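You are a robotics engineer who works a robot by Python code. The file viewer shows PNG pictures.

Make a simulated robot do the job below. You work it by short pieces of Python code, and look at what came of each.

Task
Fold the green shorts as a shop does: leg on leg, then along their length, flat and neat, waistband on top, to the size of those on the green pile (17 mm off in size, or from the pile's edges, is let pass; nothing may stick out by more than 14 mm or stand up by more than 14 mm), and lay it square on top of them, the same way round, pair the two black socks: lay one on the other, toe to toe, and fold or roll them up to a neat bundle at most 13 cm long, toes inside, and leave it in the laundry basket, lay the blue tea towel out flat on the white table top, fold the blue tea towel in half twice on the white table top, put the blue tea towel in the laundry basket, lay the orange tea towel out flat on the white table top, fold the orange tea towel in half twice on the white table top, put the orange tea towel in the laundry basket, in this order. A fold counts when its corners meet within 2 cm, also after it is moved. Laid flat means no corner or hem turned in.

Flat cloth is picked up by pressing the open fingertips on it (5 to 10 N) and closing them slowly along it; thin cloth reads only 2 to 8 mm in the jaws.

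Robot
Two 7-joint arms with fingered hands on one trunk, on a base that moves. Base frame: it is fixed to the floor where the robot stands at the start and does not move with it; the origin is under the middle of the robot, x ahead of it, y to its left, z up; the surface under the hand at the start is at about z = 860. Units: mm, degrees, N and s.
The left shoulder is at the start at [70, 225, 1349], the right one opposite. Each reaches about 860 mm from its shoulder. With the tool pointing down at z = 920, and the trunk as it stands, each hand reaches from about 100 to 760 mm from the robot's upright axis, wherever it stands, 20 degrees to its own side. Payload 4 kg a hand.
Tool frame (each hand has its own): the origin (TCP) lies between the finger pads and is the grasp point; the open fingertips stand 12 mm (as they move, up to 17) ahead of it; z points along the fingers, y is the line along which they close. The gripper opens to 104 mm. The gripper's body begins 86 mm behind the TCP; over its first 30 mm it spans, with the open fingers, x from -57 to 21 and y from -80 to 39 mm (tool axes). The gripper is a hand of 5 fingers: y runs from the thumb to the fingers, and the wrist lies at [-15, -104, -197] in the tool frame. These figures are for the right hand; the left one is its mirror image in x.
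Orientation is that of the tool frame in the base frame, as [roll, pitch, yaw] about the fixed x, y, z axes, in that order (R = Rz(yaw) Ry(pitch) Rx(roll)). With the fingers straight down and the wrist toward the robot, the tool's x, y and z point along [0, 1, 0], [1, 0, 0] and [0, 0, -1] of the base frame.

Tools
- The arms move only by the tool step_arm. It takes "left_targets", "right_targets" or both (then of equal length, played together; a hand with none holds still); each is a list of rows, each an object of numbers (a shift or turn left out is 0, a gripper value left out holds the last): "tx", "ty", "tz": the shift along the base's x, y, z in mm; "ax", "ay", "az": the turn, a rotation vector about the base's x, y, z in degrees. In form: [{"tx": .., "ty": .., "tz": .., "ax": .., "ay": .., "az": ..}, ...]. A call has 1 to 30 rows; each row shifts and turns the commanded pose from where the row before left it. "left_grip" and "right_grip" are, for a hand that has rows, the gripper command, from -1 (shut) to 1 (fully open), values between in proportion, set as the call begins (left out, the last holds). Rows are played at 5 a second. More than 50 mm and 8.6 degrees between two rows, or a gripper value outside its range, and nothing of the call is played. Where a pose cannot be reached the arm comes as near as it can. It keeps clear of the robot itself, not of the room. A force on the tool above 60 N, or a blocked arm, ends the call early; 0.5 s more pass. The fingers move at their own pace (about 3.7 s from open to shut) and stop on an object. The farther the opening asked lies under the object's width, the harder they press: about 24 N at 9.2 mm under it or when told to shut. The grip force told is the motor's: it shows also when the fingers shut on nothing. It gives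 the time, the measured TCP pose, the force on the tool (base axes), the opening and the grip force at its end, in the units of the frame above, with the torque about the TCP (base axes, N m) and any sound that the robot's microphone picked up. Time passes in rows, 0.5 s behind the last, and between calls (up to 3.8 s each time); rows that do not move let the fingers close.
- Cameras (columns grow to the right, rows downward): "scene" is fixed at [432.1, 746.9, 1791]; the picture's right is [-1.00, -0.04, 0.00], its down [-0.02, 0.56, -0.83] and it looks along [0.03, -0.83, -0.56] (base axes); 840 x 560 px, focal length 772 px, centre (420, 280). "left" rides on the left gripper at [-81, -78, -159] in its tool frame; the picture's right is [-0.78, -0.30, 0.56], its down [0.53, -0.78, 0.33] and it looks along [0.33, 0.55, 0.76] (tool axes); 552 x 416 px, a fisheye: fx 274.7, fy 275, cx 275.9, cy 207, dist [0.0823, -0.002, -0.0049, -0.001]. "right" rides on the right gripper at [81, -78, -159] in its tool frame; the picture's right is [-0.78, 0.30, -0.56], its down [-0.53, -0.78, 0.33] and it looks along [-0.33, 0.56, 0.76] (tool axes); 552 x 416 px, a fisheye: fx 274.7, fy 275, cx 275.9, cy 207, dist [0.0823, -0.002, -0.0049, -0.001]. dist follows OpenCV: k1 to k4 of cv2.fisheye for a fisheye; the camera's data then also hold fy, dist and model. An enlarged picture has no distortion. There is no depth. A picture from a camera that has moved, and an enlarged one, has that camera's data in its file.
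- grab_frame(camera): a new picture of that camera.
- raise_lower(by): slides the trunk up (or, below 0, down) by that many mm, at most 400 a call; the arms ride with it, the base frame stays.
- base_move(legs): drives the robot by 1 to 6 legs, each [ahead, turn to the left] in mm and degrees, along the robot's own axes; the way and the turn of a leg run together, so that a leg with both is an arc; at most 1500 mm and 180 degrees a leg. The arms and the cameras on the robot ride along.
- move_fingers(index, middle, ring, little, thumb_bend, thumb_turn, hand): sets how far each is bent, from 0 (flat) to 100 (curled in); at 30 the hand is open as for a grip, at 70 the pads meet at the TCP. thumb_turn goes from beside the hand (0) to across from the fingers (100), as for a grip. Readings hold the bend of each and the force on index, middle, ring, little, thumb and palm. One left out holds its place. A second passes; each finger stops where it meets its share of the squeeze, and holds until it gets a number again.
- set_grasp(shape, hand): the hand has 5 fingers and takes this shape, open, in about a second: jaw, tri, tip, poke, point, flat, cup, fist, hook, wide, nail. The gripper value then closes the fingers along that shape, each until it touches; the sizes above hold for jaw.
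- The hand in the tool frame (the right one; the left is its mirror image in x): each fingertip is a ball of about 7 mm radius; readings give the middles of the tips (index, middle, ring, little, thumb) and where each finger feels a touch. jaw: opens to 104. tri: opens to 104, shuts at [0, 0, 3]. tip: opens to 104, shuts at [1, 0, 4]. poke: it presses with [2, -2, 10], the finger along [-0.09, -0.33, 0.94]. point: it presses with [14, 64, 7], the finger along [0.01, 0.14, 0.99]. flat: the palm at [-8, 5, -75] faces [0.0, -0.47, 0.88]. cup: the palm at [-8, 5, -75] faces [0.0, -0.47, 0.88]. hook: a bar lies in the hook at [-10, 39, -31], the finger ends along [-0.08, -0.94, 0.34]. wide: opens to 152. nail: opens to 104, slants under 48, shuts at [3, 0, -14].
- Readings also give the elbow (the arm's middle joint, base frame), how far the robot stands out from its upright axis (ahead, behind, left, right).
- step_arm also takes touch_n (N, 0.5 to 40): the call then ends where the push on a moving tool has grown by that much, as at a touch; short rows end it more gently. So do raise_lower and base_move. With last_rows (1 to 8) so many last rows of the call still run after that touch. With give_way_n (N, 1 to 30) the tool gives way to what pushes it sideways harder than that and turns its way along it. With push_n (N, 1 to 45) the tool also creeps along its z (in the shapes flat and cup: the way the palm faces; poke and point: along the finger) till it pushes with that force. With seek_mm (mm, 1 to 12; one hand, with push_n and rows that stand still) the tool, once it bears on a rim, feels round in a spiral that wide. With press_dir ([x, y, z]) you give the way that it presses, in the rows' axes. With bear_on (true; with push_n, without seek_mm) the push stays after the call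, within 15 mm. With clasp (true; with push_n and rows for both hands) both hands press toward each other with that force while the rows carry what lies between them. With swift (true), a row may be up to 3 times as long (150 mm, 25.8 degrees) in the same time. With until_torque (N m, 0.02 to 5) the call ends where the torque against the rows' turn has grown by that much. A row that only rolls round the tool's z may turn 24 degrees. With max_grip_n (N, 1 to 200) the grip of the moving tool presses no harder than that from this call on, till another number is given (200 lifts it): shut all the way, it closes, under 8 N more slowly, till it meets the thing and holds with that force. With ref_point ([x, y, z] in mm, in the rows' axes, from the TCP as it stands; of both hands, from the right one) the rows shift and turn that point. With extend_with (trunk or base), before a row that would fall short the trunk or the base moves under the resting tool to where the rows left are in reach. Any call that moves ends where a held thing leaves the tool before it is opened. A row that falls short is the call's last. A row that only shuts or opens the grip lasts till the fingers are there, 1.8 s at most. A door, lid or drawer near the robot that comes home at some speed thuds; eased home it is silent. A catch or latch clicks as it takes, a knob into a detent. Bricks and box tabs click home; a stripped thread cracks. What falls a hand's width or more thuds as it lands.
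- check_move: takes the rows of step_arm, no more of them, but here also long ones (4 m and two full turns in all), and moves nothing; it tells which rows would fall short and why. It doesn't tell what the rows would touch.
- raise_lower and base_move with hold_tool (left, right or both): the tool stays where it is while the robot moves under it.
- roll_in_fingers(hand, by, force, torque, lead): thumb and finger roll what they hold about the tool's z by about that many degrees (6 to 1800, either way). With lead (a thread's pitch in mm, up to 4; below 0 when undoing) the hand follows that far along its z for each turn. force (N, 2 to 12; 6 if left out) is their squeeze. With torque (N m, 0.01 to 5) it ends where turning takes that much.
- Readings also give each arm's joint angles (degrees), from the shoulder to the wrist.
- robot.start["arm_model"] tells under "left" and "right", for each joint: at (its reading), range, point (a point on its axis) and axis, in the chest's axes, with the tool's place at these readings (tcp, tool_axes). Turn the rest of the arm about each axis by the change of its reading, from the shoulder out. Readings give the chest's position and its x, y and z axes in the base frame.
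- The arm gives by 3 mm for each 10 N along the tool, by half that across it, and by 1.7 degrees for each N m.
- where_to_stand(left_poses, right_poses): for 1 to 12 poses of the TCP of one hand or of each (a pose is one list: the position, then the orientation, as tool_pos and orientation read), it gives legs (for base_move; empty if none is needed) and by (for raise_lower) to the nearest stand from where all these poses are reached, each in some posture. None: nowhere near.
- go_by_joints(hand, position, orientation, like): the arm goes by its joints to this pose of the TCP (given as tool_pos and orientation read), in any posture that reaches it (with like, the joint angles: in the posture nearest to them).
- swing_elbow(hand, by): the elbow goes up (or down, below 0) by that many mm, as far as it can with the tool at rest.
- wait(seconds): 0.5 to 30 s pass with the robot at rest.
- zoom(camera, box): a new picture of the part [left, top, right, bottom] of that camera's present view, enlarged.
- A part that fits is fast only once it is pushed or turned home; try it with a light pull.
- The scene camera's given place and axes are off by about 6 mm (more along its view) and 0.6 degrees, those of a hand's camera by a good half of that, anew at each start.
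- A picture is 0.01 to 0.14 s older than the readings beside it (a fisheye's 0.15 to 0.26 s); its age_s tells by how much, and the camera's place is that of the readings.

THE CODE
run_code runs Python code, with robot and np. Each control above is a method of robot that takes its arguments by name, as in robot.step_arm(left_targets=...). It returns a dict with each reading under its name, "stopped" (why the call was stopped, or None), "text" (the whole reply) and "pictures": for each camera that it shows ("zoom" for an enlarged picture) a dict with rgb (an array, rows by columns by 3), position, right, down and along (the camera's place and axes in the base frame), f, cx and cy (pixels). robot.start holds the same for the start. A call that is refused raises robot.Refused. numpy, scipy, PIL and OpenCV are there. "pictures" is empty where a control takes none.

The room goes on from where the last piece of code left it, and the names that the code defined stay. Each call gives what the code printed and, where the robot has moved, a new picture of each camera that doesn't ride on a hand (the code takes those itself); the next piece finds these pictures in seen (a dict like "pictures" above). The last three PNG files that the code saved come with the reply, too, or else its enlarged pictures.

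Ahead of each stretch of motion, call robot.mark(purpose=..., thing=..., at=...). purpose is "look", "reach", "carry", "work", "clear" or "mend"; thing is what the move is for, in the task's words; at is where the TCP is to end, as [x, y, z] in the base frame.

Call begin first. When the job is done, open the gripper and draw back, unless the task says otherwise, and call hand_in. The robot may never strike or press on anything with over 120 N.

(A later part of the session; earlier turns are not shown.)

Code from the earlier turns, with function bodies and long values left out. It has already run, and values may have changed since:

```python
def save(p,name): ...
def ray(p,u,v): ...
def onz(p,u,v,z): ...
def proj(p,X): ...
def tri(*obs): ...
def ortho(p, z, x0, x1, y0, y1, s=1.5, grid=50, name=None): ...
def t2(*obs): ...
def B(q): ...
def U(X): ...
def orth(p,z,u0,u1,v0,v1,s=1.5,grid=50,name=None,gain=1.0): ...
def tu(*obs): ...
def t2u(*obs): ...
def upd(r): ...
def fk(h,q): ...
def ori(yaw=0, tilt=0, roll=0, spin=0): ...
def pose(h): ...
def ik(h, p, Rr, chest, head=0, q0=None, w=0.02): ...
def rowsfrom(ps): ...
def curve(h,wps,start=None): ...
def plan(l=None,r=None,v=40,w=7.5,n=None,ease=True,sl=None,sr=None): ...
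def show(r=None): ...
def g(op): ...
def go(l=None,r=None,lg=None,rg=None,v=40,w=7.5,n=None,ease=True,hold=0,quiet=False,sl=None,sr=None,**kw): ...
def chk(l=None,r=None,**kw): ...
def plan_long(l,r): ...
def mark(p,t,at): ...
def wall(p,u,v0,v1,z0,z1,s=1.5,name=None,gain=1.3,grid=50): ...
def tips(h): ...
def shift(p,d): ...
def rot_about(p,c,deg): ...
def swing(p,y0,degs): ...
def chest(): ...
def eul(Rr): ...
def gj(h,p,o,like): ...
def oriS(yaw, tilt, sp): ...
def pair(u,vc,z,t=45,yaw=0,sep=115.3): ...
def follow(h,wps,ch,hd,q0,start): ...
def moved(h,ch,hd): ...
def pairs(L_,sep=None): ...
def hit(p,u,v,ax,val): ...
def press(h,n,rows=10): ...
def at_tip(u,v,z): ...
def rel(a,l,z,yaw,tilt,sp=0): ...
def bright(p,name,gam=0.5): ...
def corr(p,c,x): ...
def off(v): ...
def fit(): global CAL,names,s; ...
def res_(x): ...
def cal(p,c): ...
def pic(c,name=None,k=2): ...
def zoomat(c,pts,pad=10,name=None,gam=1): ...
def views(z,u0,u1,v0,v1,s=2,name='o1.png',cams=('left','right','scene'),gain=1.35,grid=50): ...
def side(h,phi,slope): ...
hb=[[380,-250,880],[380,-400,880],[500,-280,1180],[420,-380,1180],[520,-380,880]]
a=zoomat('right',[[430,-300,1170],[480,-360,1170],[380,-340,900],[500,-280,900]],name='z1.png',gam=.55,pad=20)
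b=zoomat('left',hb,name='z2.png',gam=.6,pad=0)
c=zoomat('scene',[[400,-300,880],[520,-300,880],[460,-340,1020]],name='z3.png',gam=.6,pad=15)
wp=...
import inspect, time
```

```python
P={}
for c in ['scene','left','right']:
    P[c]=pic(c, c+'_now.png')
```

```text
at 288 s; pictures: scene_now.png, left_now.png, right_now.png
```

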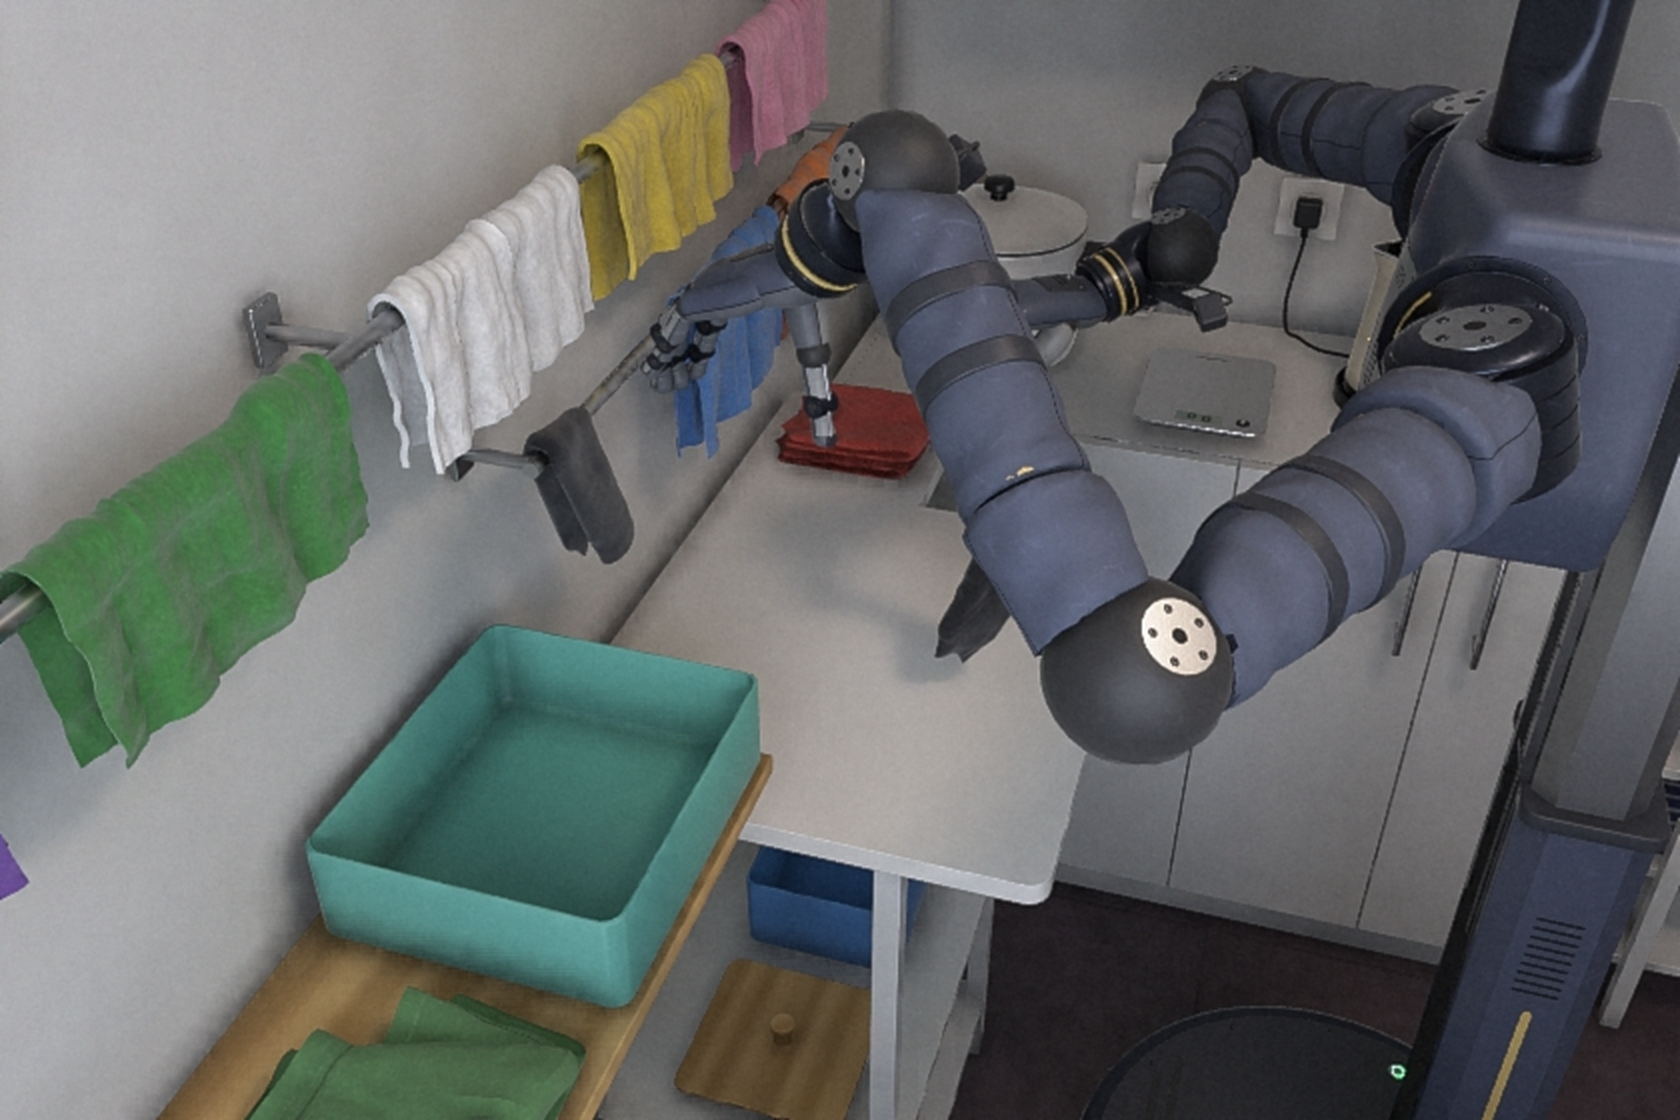

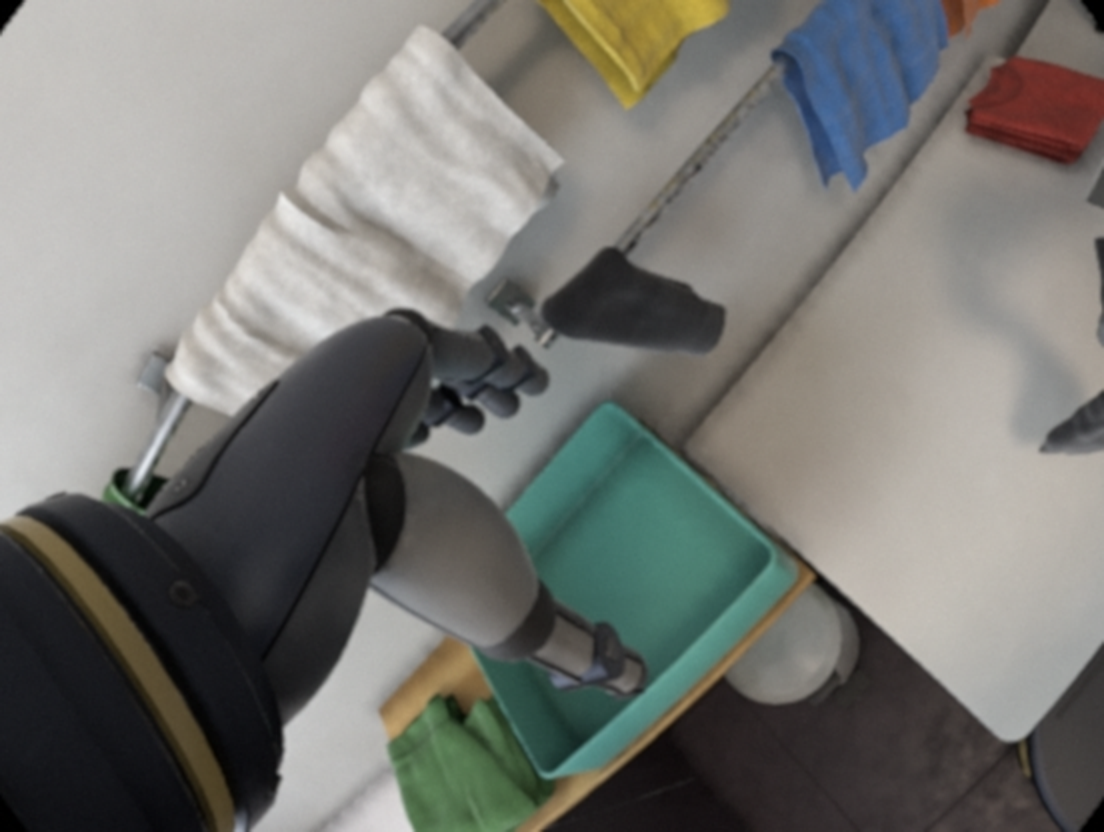

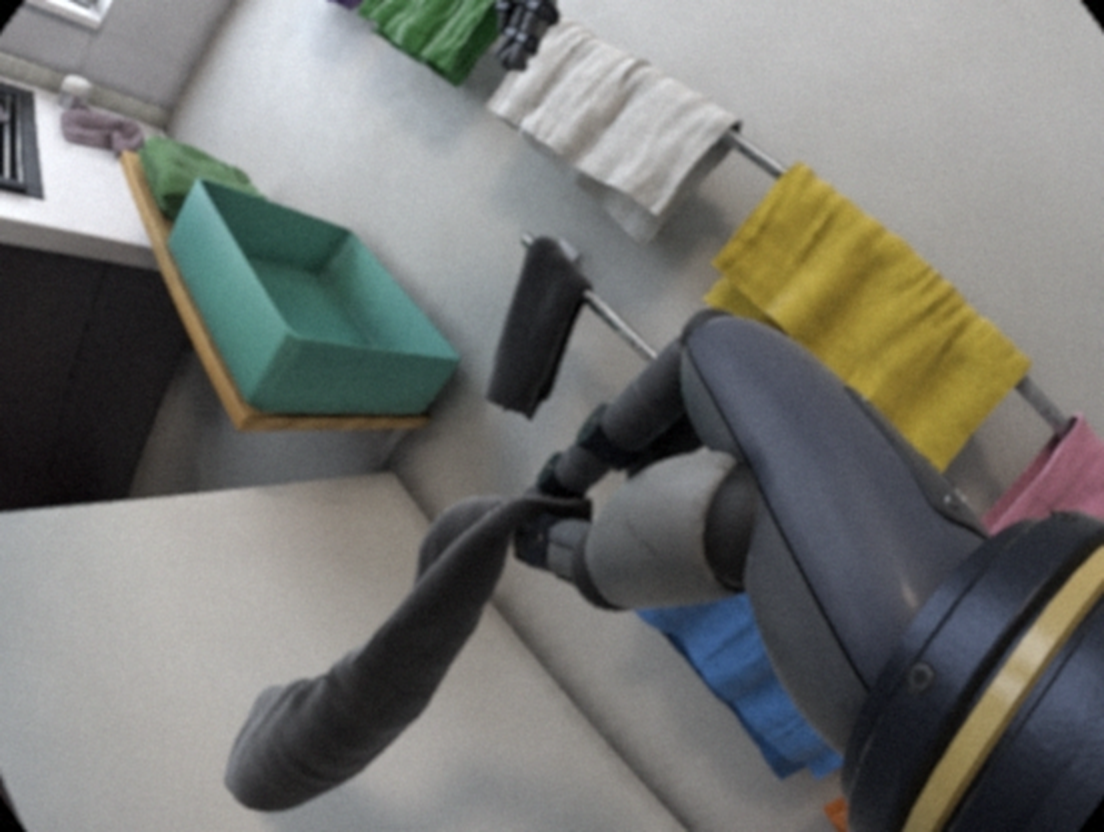

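```python
print(wp[-1][0])
mark('carry','first black sock',[620,-365,893])
res=chk(None,wp[:3])
if 'every row' in res['text']:
    go(None,wp[:2]+[([440,-305,1086],ori(77.5,11.5))],v=16,w=5)
    P['right']=pic('right','right_now.png'); P['left']=pic('left','left_now.png')
    zoomat('scene',[[330,-200,862],[650,-200,862],[650,-450,1100],[330,-450,1100]],name='z.png',gam=0.7)
```

```text
[620, -365, 893]
every row is in reach
right fingertips at the last pose, as now bent (base frame): [[368.0, -428.0, 1046.0], [372.0, -444.0, 1109.0], [386.0, -453.0, 1114.0], [396.0, -461.0, 1120.0], [365.0, -441.0, 1045.0]]
left pos [ 545.1  -30.2 1299.8] y [ 0.94 -0.34  0.09] z [ 0.08 -0.03 -1.  ] F [ 0.6 -0.9  0.1] open 95.5 grip 0.1 ff [0.1, 0.0, 0.0, 0.0, 0.1, 0.1] q [73, 63, -42, 113, 77, -85, 24] elb [ 253.  209. 1317.]
right pos [ 440.9 -305.3 1086.2] y [0.21 0.96 0.2 ] z [ 0.04  0.2  -0.98] F [0.5 0.4 0.7] open 0.0 grip 18.2 ff [0.1, 0.1, 0.0, 0.0, 0.1, 0.0] q [115, 28, -138, 118, 47, 0, 49] elb [ 356. -671. 1462.]
t 291.1 base [  16. -296.] -1.1 chest z 1349.1
at 292 s; pictures: scene, right_now.png, left_now.png, z.png
```

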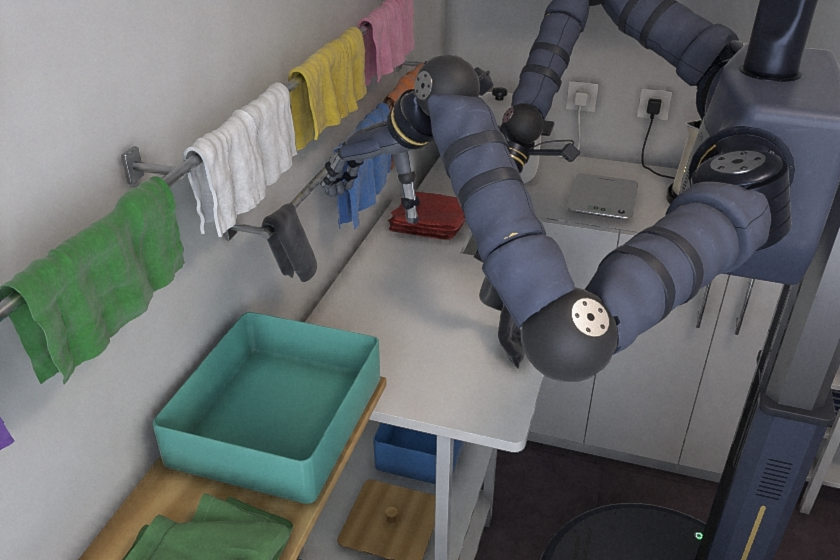

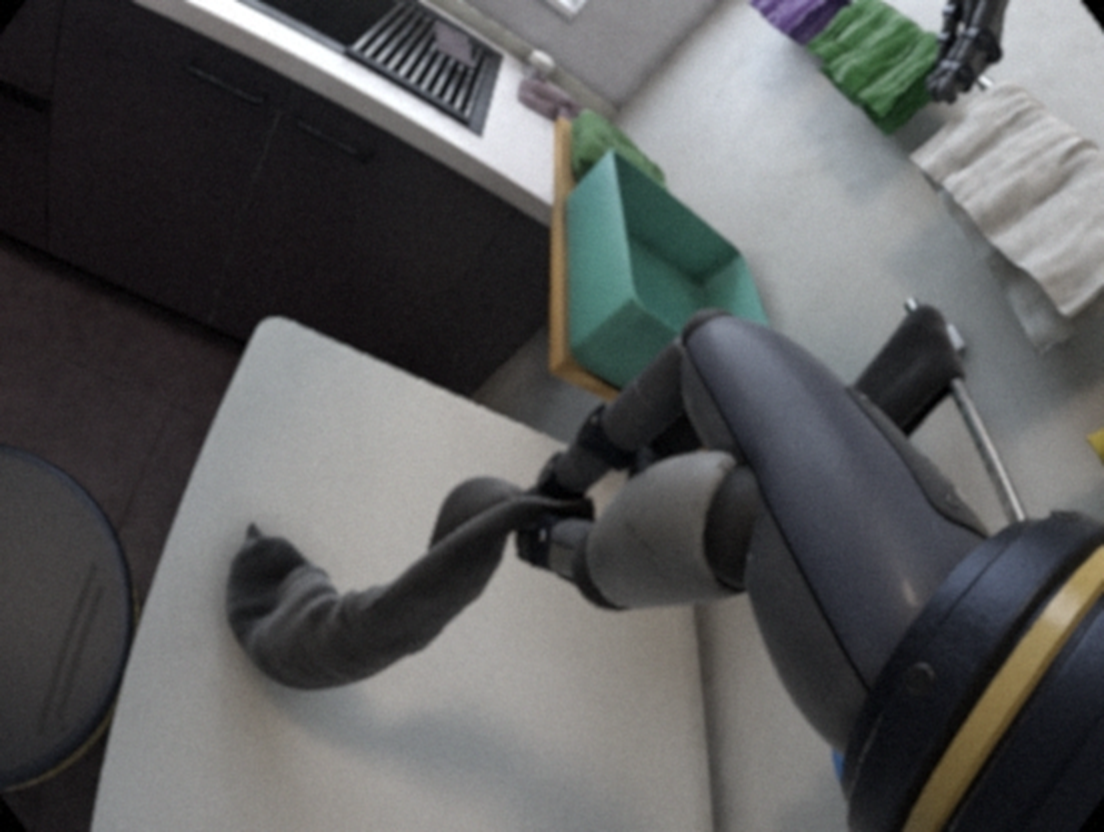

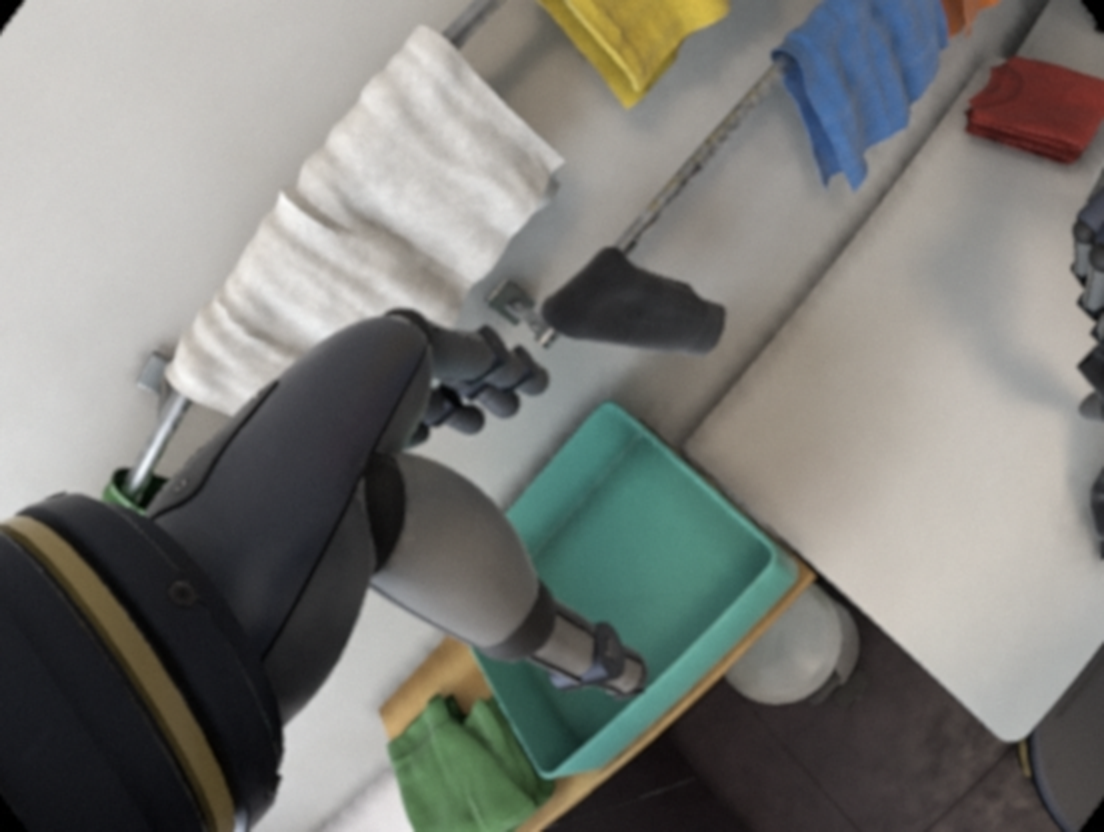

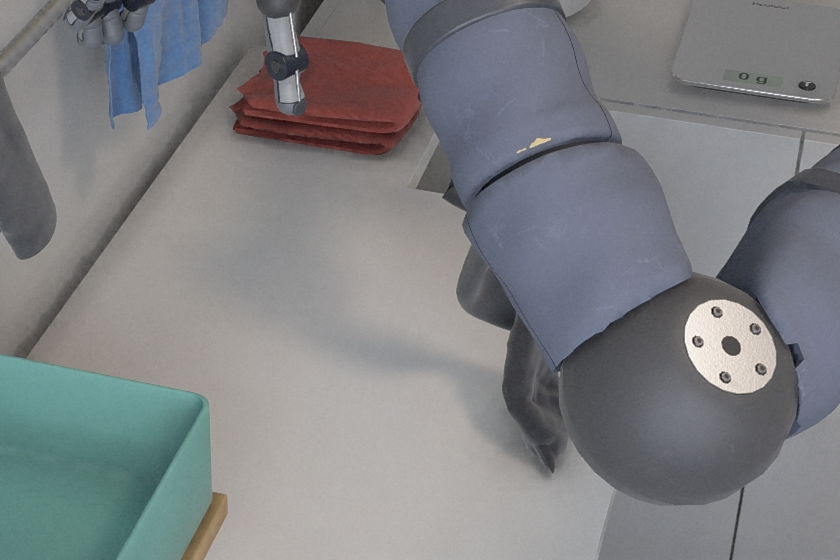

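```python
res=chk(None,wp[2:])
if 'every row' in res['text']:
    go(None,wp[2:],v=18,w=5)
    P['right']=pic('right','right_now.png'); P['left']=pic('left','left_now.png')
    zoomat('scene',[[330,-200,862],[700,-200,862],[700,-450,950],[330,-450,950]],name='z.png',gam=0.7)
```

```text
every row is in reach
right fingertips at the last pose, as now bent (base frame): [[498.0, -513.0, 887.0], [514.0, -497.0, 947.0], [530.0, -501.0, 953.0], [542.0, -504.0, 960.0], [498.0, -526.0, 893.0]]
left pos [ 545.1  -29.9 1299.7] y [ 0.94 -0.34  0.09] z [ 0.08 -0.03 -1.  ] F [ 1.4 -0.6  0.7] open 95.5 grip 0.1 ff [0.0, 0.1, 0.1, 0.0, 0.1, 0.0] q [73, 63, -42, 113, 77, -86, 24] elb [ 254.  208. 1316.]
right pos [ 620.  -364.2  892.4] y [ 0.03  0.9  -0.43] z [-0.02 -0.43 -0.9 ] F [-1.5 -0.2 -0.6] open 0.0 grip 18.4 ff [0.0, 0.0, 0.0, 0.1, 0.1, 0.0] q [79, -1, -130, 38, -51, 51, 119] elb [ 403. -509. 1274.]
t 298.3 base [  16. -296.] -1.1 chest z 1348.3
at 300 s; pictures: scene, right_now.png, left_now.png, z.png
```

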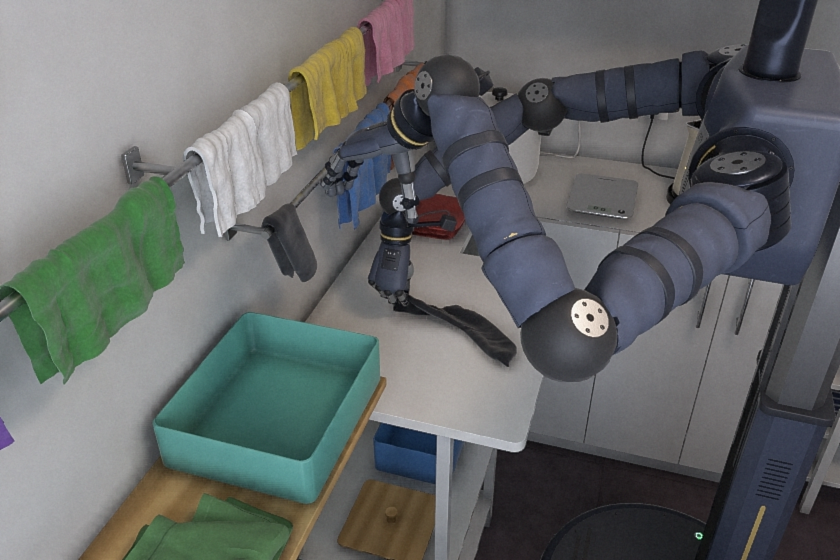

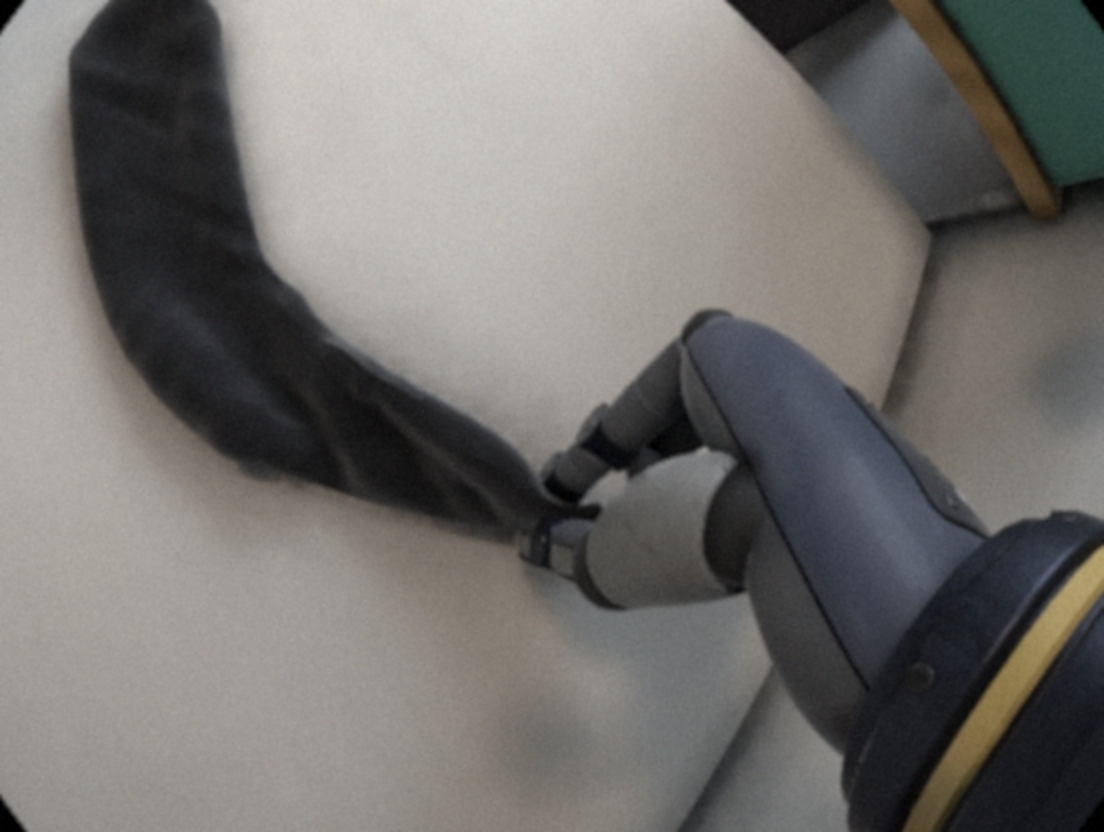

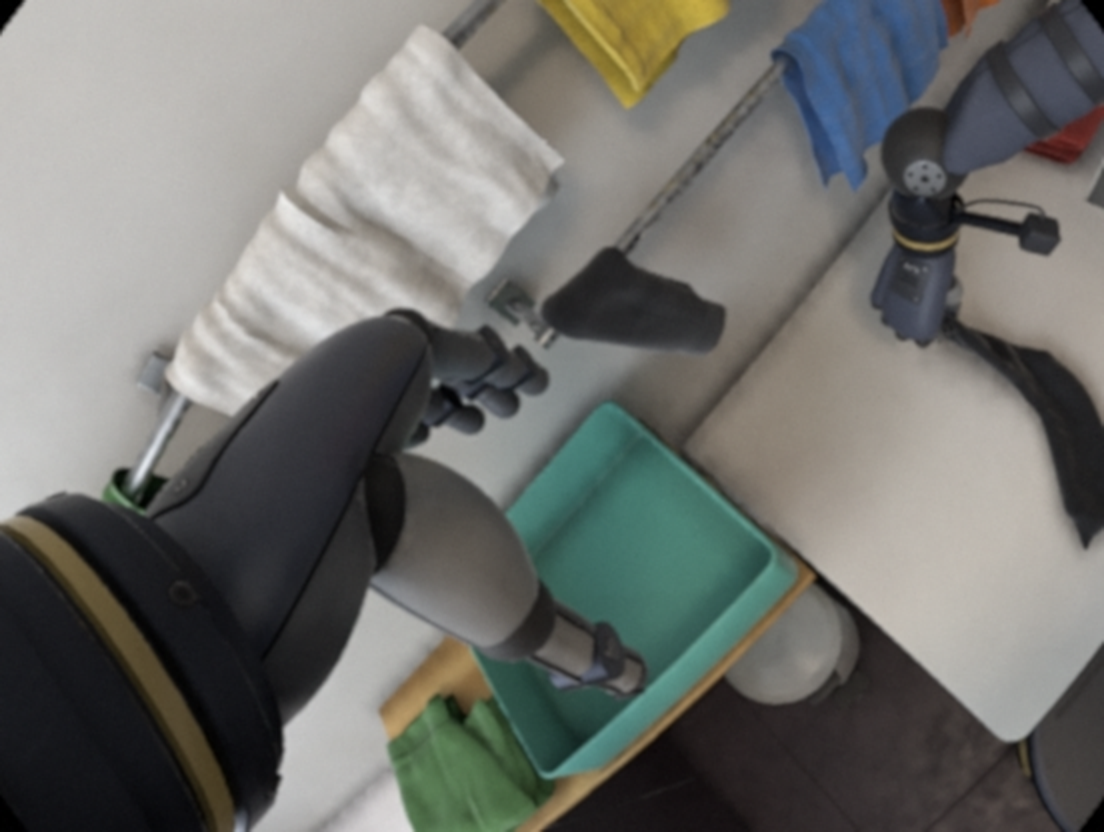

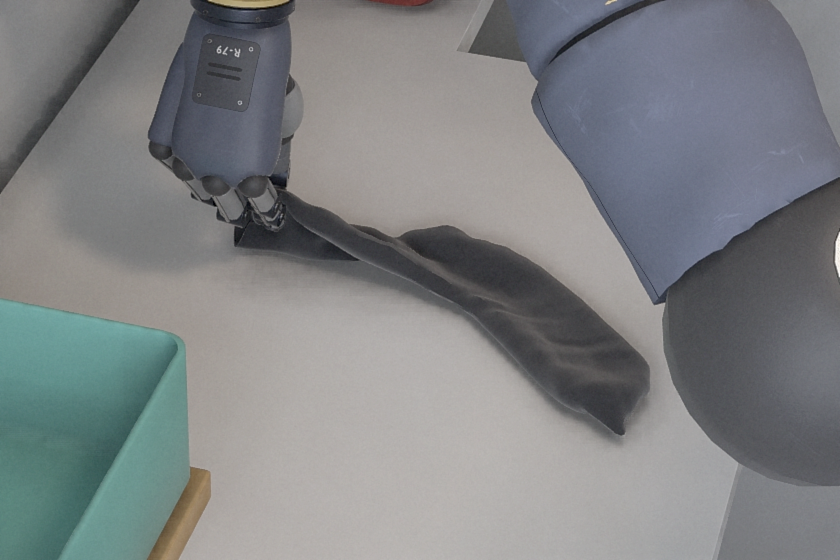

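```python
views(866,320,720,-480,-200,s=2,name='o1.png',cams=('left','right','scene'))
print(tips('right'))
w1=[([622,-345,887],ori(88,-28))]
w2=[([622,-322,892],ori(88,-24)),([615,-305,930],ori(80,-10)),([600,-300,1000],ori(55,15))]
res=chk(None,w1+w2)
```

```text
[[ 618.7 -361.   885.9]
 [ 629.4 -340.9  945.9]
 [ 645.6 -341.1  953.4]
 [ 657.8 -341.1  958.9]
 [ 622.5 -372.   892.8]]
every row is in reach
right fingertips at the last pose, as now bent (base frame): [[501.0, -444.0, 998.0], [489.0, -467.0, 1057.0], [497.0, -482.0, 1062.0], [502.0, -494.0, 1067.0], [495.0, -456.0, 996.0]]
at 303 s; pictures: scene, o1.png
```

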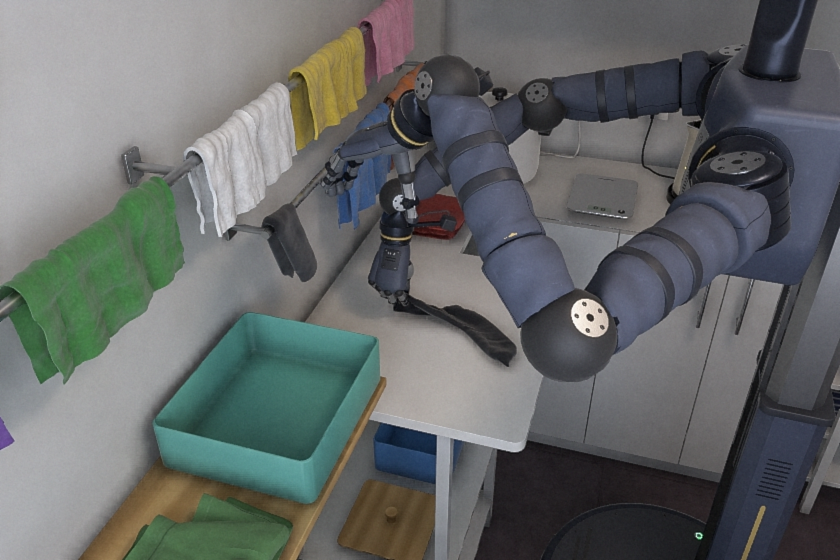

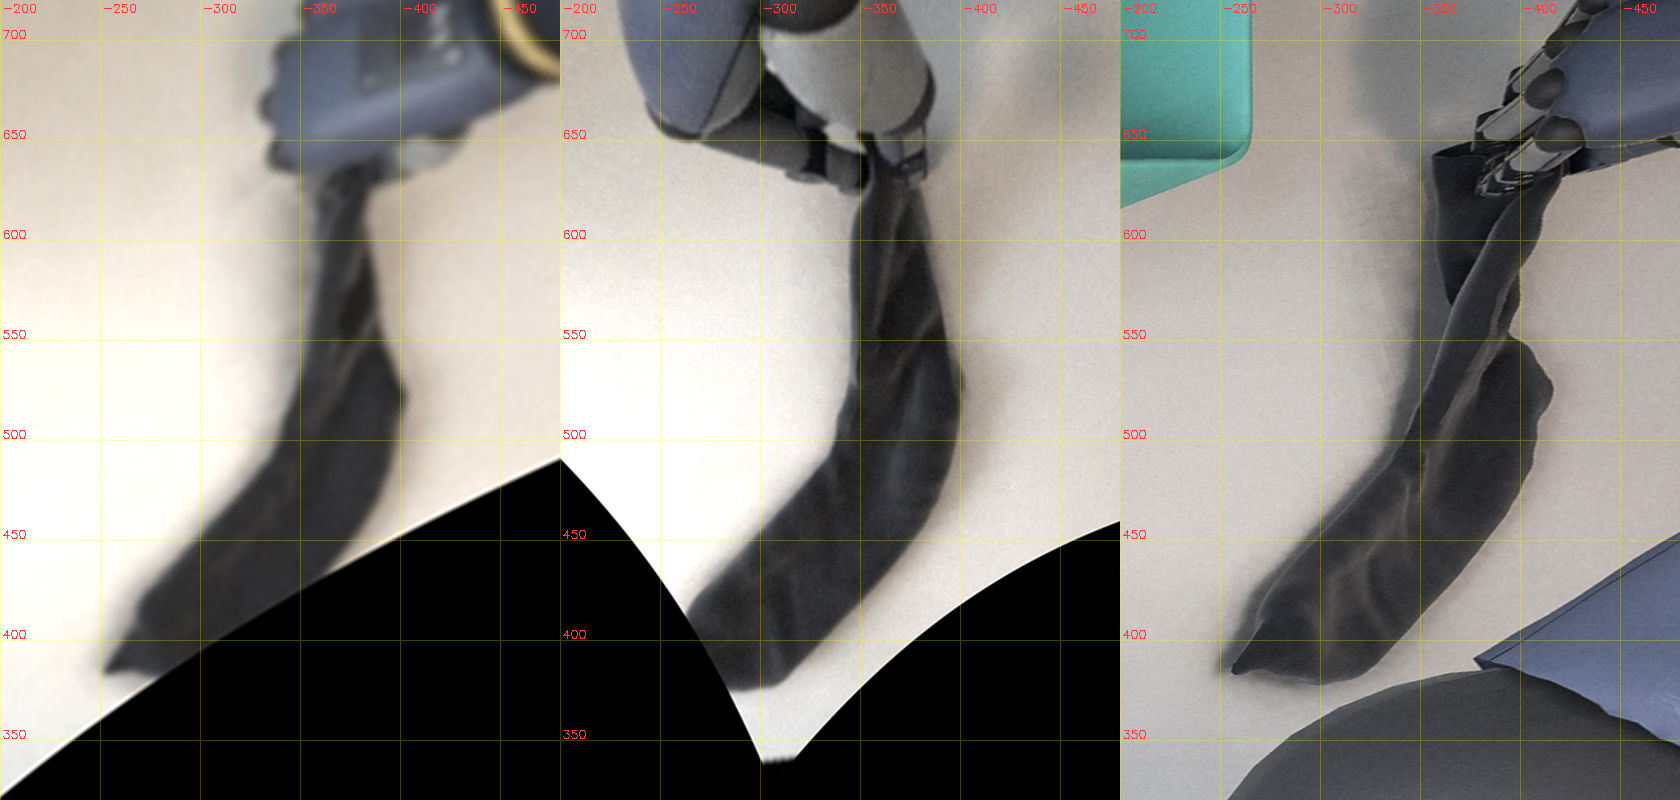

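```python
w1=[([621,-332,886],ori(88,-30))]
w2=[([621,-312,892],ori(88,-24)),([615,-300,930],ori(80,-10)),([605,-300,990],ori(60,12))]
res=chk(None,w1+w2)
if 'every row' in res['text']:
    go(None,w1,v=10,w=4,quiet=True)
    mark('clear','first black sock',[605,-300,990])
    go(None,w2[:1],rg=g(40),v=5,w=3,hold=1,quiet=True)
    go(None,w2[1:],v=25,w=7)
    views(866,320,720,-480,-200,s=2,name='o1.png',cams=('left','right','scene'))
    zoomat('scene',[[330,-200,862],[700,-200,862],[700,-450,950],[330,-450,950]],name='z.png',gam=0.7)
```

```text
every row is in reach
right fingertips at the last pose, as now bent (base frame): [[505.0, -446.0, 988.0], [498.0, -467.0, 1048.0], [507.0, -481.0, 1053.0], [513.0, -492.0, 1059.0], [500.0, -457.0, 986.0]]
left pos [ 545.1  -30.  1299.6] y [ 0.94 -0.34  0.09] z [ 0.08 -0.03 -1.  ] F [ 0.7 -1.3  1.1] open 95.5 grip 0.1 ff [0.0, 0.0, 0.1, 0.1, 0.0, 0.0] q [73, 63, -42, 113, 77, -86, 24] elb [ 254.  208. 1316.]
right pos [ 604.9 -299.6  990.5] y [0.49 0.85 0.21] z [ 0.11  0.18 -0.98] F [0.4 0.5 0.3] open 41.0 grip 0.1 ff [0.0, 0.0, 0.1, 0.0, 0.0, 0.0] q [78, 27, -105, 82, -94, 20, 173] elb [ 374. -662. 1278.]
t 310.2 base [  16. -296.] -1.1 chest z 1348.3
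at 311 s; pictures: scene, o1.png, z.png
```

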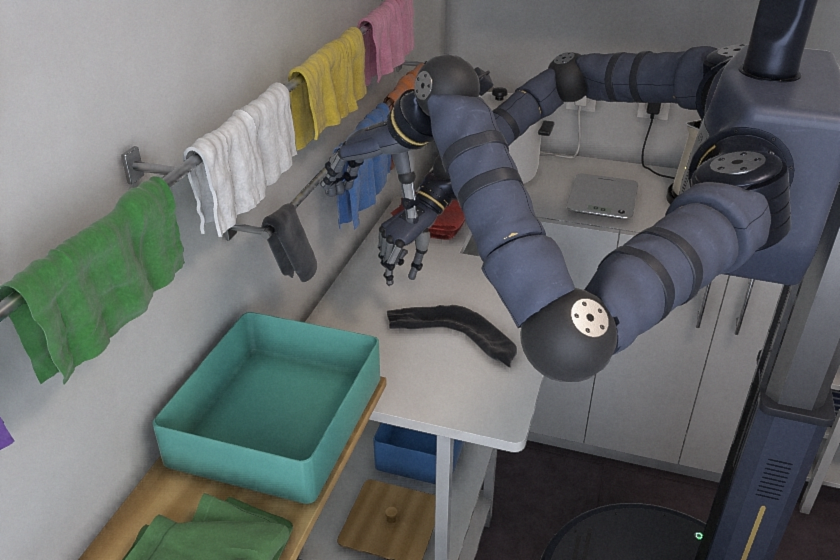

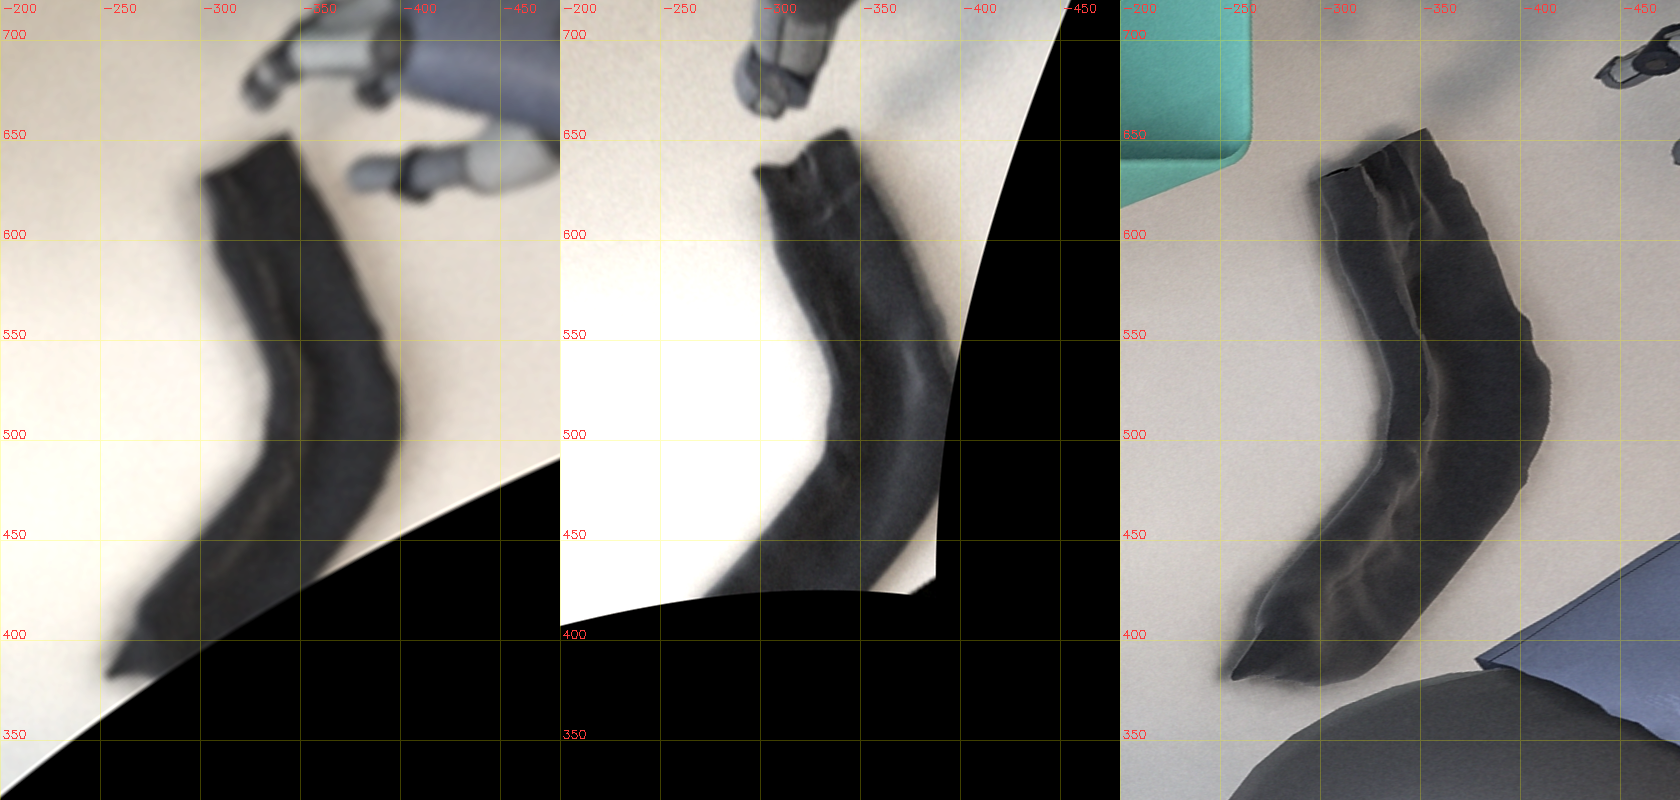

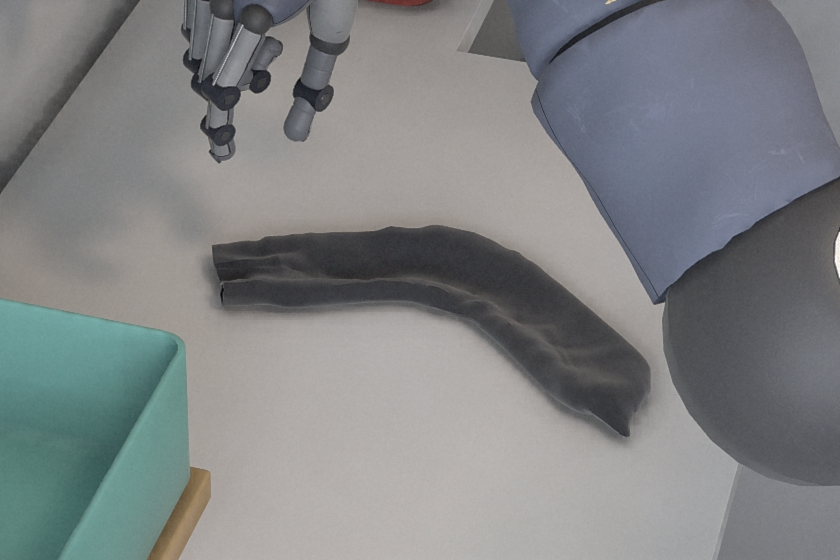

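```python
pts=[[728,-100,1200],[728,-230,1200],[728,-100,1030],[728,-230,1030]]
zs=zoomat('scene',pts,name='z.png',gam=0.6)
zl=zoomat('left',pts,name='z2.png',gam=0.6)
for nm,z in (('scene',zs),('left',zl)):
    print(nm, z['rgb'].shape, proj(z,B(np.array([[728,-148,1053],[728,-194,1071]],float))).round())
oS=side('right',38,20)
wa=[([640,-270,1040],side('right',45,45)),([690,-216,1084],oS),([721,-197,1082],oS),([725,-165,1081],oS)]
res=chk(None,wa)
print(robot.start['arm_model']['right'].keys() if hasattr(robot.start['arm_model']['right'],'keys') else type(robot.start['arm_model']['right']))
print([j['range'] for j in robot.start['arm_model']['right']['joints']] if 'joints' in robot.start['arm_model']['right'] else '')
```

```text
scene (560, 840, 3) [[420. 419.]
 [460. 332.]]
left (552, 552, 3) [[315. 419.]
 [366. 324.]]
every row is in reach
right fingertips at the last pose, as now bent (base frame): [[673.0, -372.0, 1079.0], [614.0, -378.0, 1089.0], [602.0, -383.0, 1076.0], [593.0, -389.0, 1067.0], [640.0, -329.0, 1079.0]]
dict_keys(['at', 'range', 'point', 'axis', 'slides', 'tcp', 'tool_axes'])
at 314 s; pictures: scene, z.png, z2.png
```

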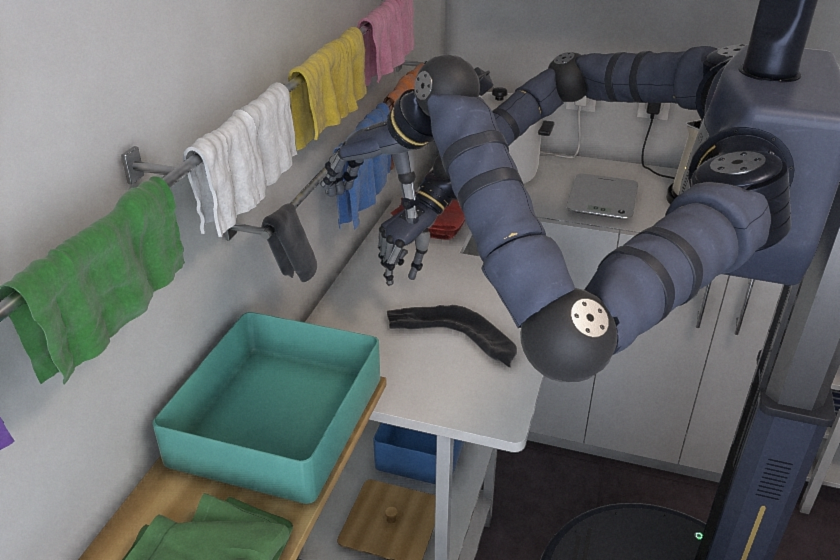

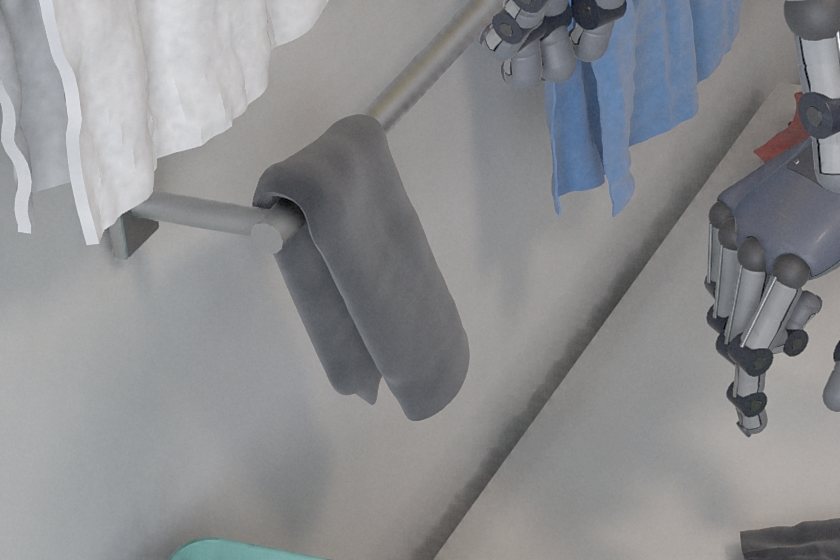

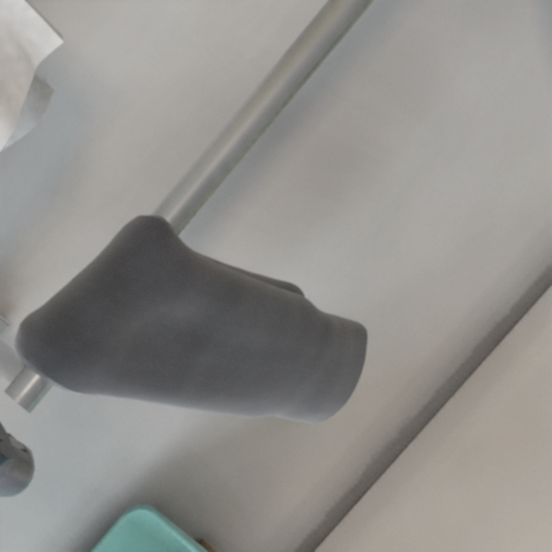

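```python
mark('reach','second black sock',[725,-165,1081])
res=chk(None,wa[:3])
if 'every row' in res['text']:
    go(None,wa[:3],rg=g(34),v=28,w=7.5)
    print(tips('right'))
    zoomat('right',[[728,-120,1130],[728,-230,1130],[728,-120,1030],[728,-230,1030],[770,-200,1080],[690,-200,1080]],name='z2.png',gam=0.6)
    zoomat('scene',pts,name='z.png',gam=0.6)
```

```text
every row is in reach
right fingertips at the last pose, as now bent (base frame): [[661.0, -402.0, 1080.0], [602.0, -407.0, 1090.0], [589.0, -413.0, 1077.0], [580.0, -419.0, 1068.0], [628.0, -359.0, 1081.0]]
left pos [ 544.9  -30.3 1299.9] y [ 0.94 -0.34  0.09] z [ 0.08 -0.03 -1.  ] F [ 0.4 -0.8  1. ] open 95.5 grip 0.1 ff [0.0, 0.1, 0.1, 0.1, 0.1, 0.0] q [73, 63, -41, 113, 76, -86, 24] elb [ 255.  208. 1314.]
right pos [ 721.2 -197.4 1081.7] y [ 0.79 -0.62  0.  ] z [ 0.58  0.74 -0.34] F [0.6 3.6 2.9] open 33.6 grip 0.1 ff [0.0, 0.0, 0.0, 0.0, 0.1, 0.0] q [51, 4, -69, 70, -20, -46, 151] elb [ 342. -536. 1144.]
t 322.2 base [  16. -296.] -1.1 chest z 1348.0
[[ 742.4 -209.  1082.3]
 [ 689.2 -232.1 1089.1]
 [ 678.9 -241.  1077.1]
 [ 671.8 -247.1 1068. ]
 [ 703.1 -179.7 1079.8]]
at 323 s; pictures: scene, z2.png, z.png
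```

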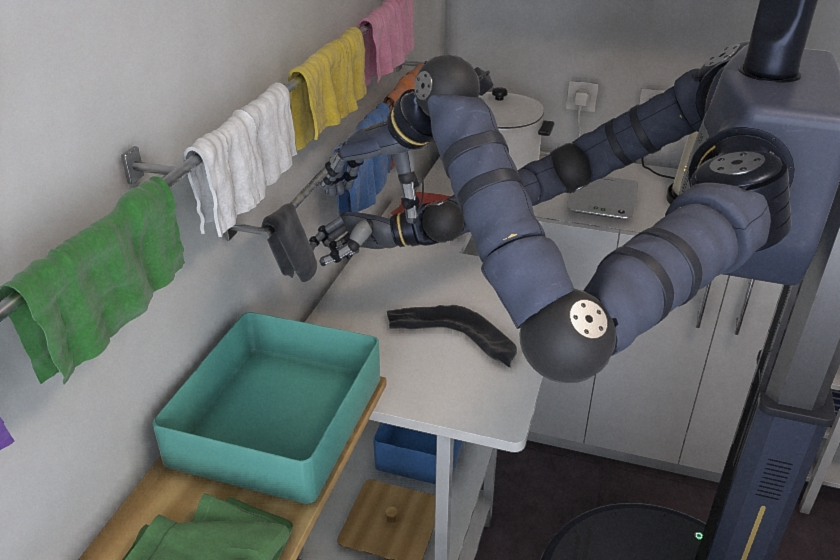

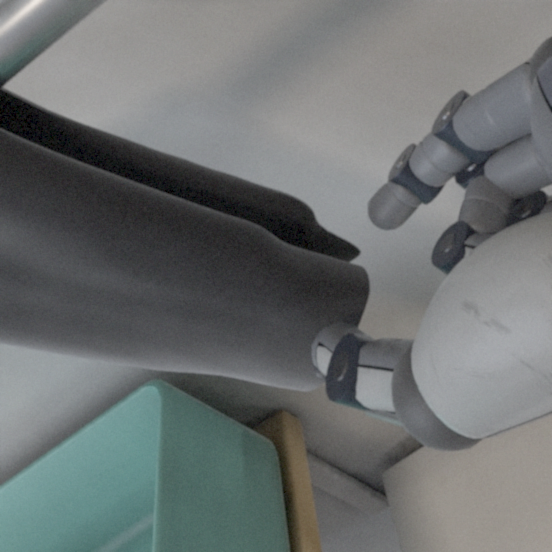

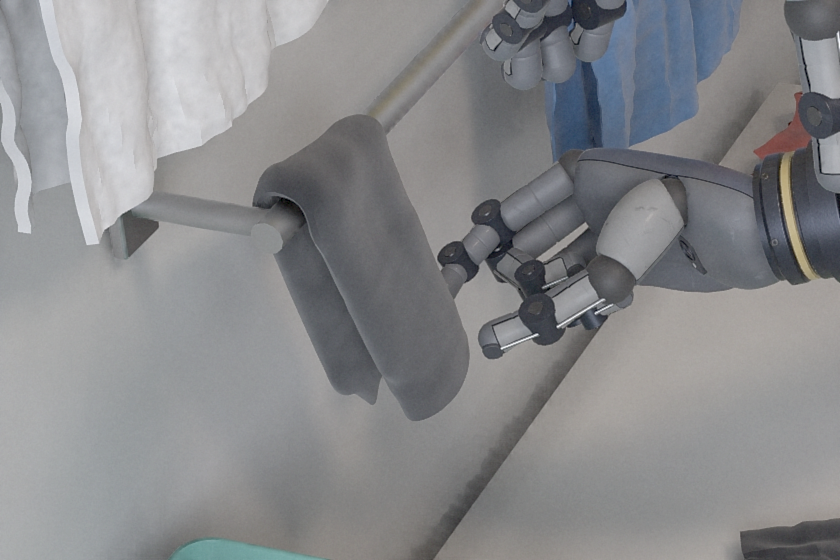

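```python
go(None,wa[3:],v=10,quiet=True)
go(None,[wa[3]],rg=-1,n=1,hold=4,max_grip_n=18)
zoomat('right',[[728,-120,1130],[728,-230,1130],[728,-120,1030],[728,-230,1030],[770,-200,1080],[690,-200,1080]],name='z2.png',gam=0.6)
zoomat('scene',pts,name='z.png',gam=0.6)
wb=[([660,-191,1085],side('right',52,35)),([570,-241,1120],ori(12,35)),([490,-280,1160],ori(25,35)),([455,-300,1175],ori(45,33))]
res=chk(None,wb)
```

```text
left pos [ 545.1  -29.9 1299.6] y [ 0.94 -0.34  0.09] z [ 0.08 -0.03 -1.  ] F [ 0.2 -0.9  0.7] open 95.5 grip 0.1 ff [0.1, 0.0, 0.0, 0.0, 0.0, 0.0] q [73, 63, -41, 113, 76, -86, 24] elb [ 255.  208. 1315.]
right pos [ 725.5 -165.8 1080.5] y [ 0.79 -0.61  0.  ] z [ 0.58  0.74 -0.34] F [1.6 3.2 2.1] open 0.0 grip 0.1 ff [0.0, 0.1, 0.1, 0.0, 0.0, 0.0] q [52, -1, -69, 64, -22, -46, 153] elb [ 345. -504. 1151.]
t 327.8 base [  16. -296.] -1.1 chest z 1348.8
every row is in reach
right fingertips at the last pose, as now bent (base frame): [[365.0, -405.0, 1175.0], [334.0, -434.0, 1217.0], [336.0, -451.0, 1223.0], [339.0, -462.0, 1227.0], [355.0, -412.0, 1169.0]]
at 329 s; pictures: scene, z2.png, z.png
```

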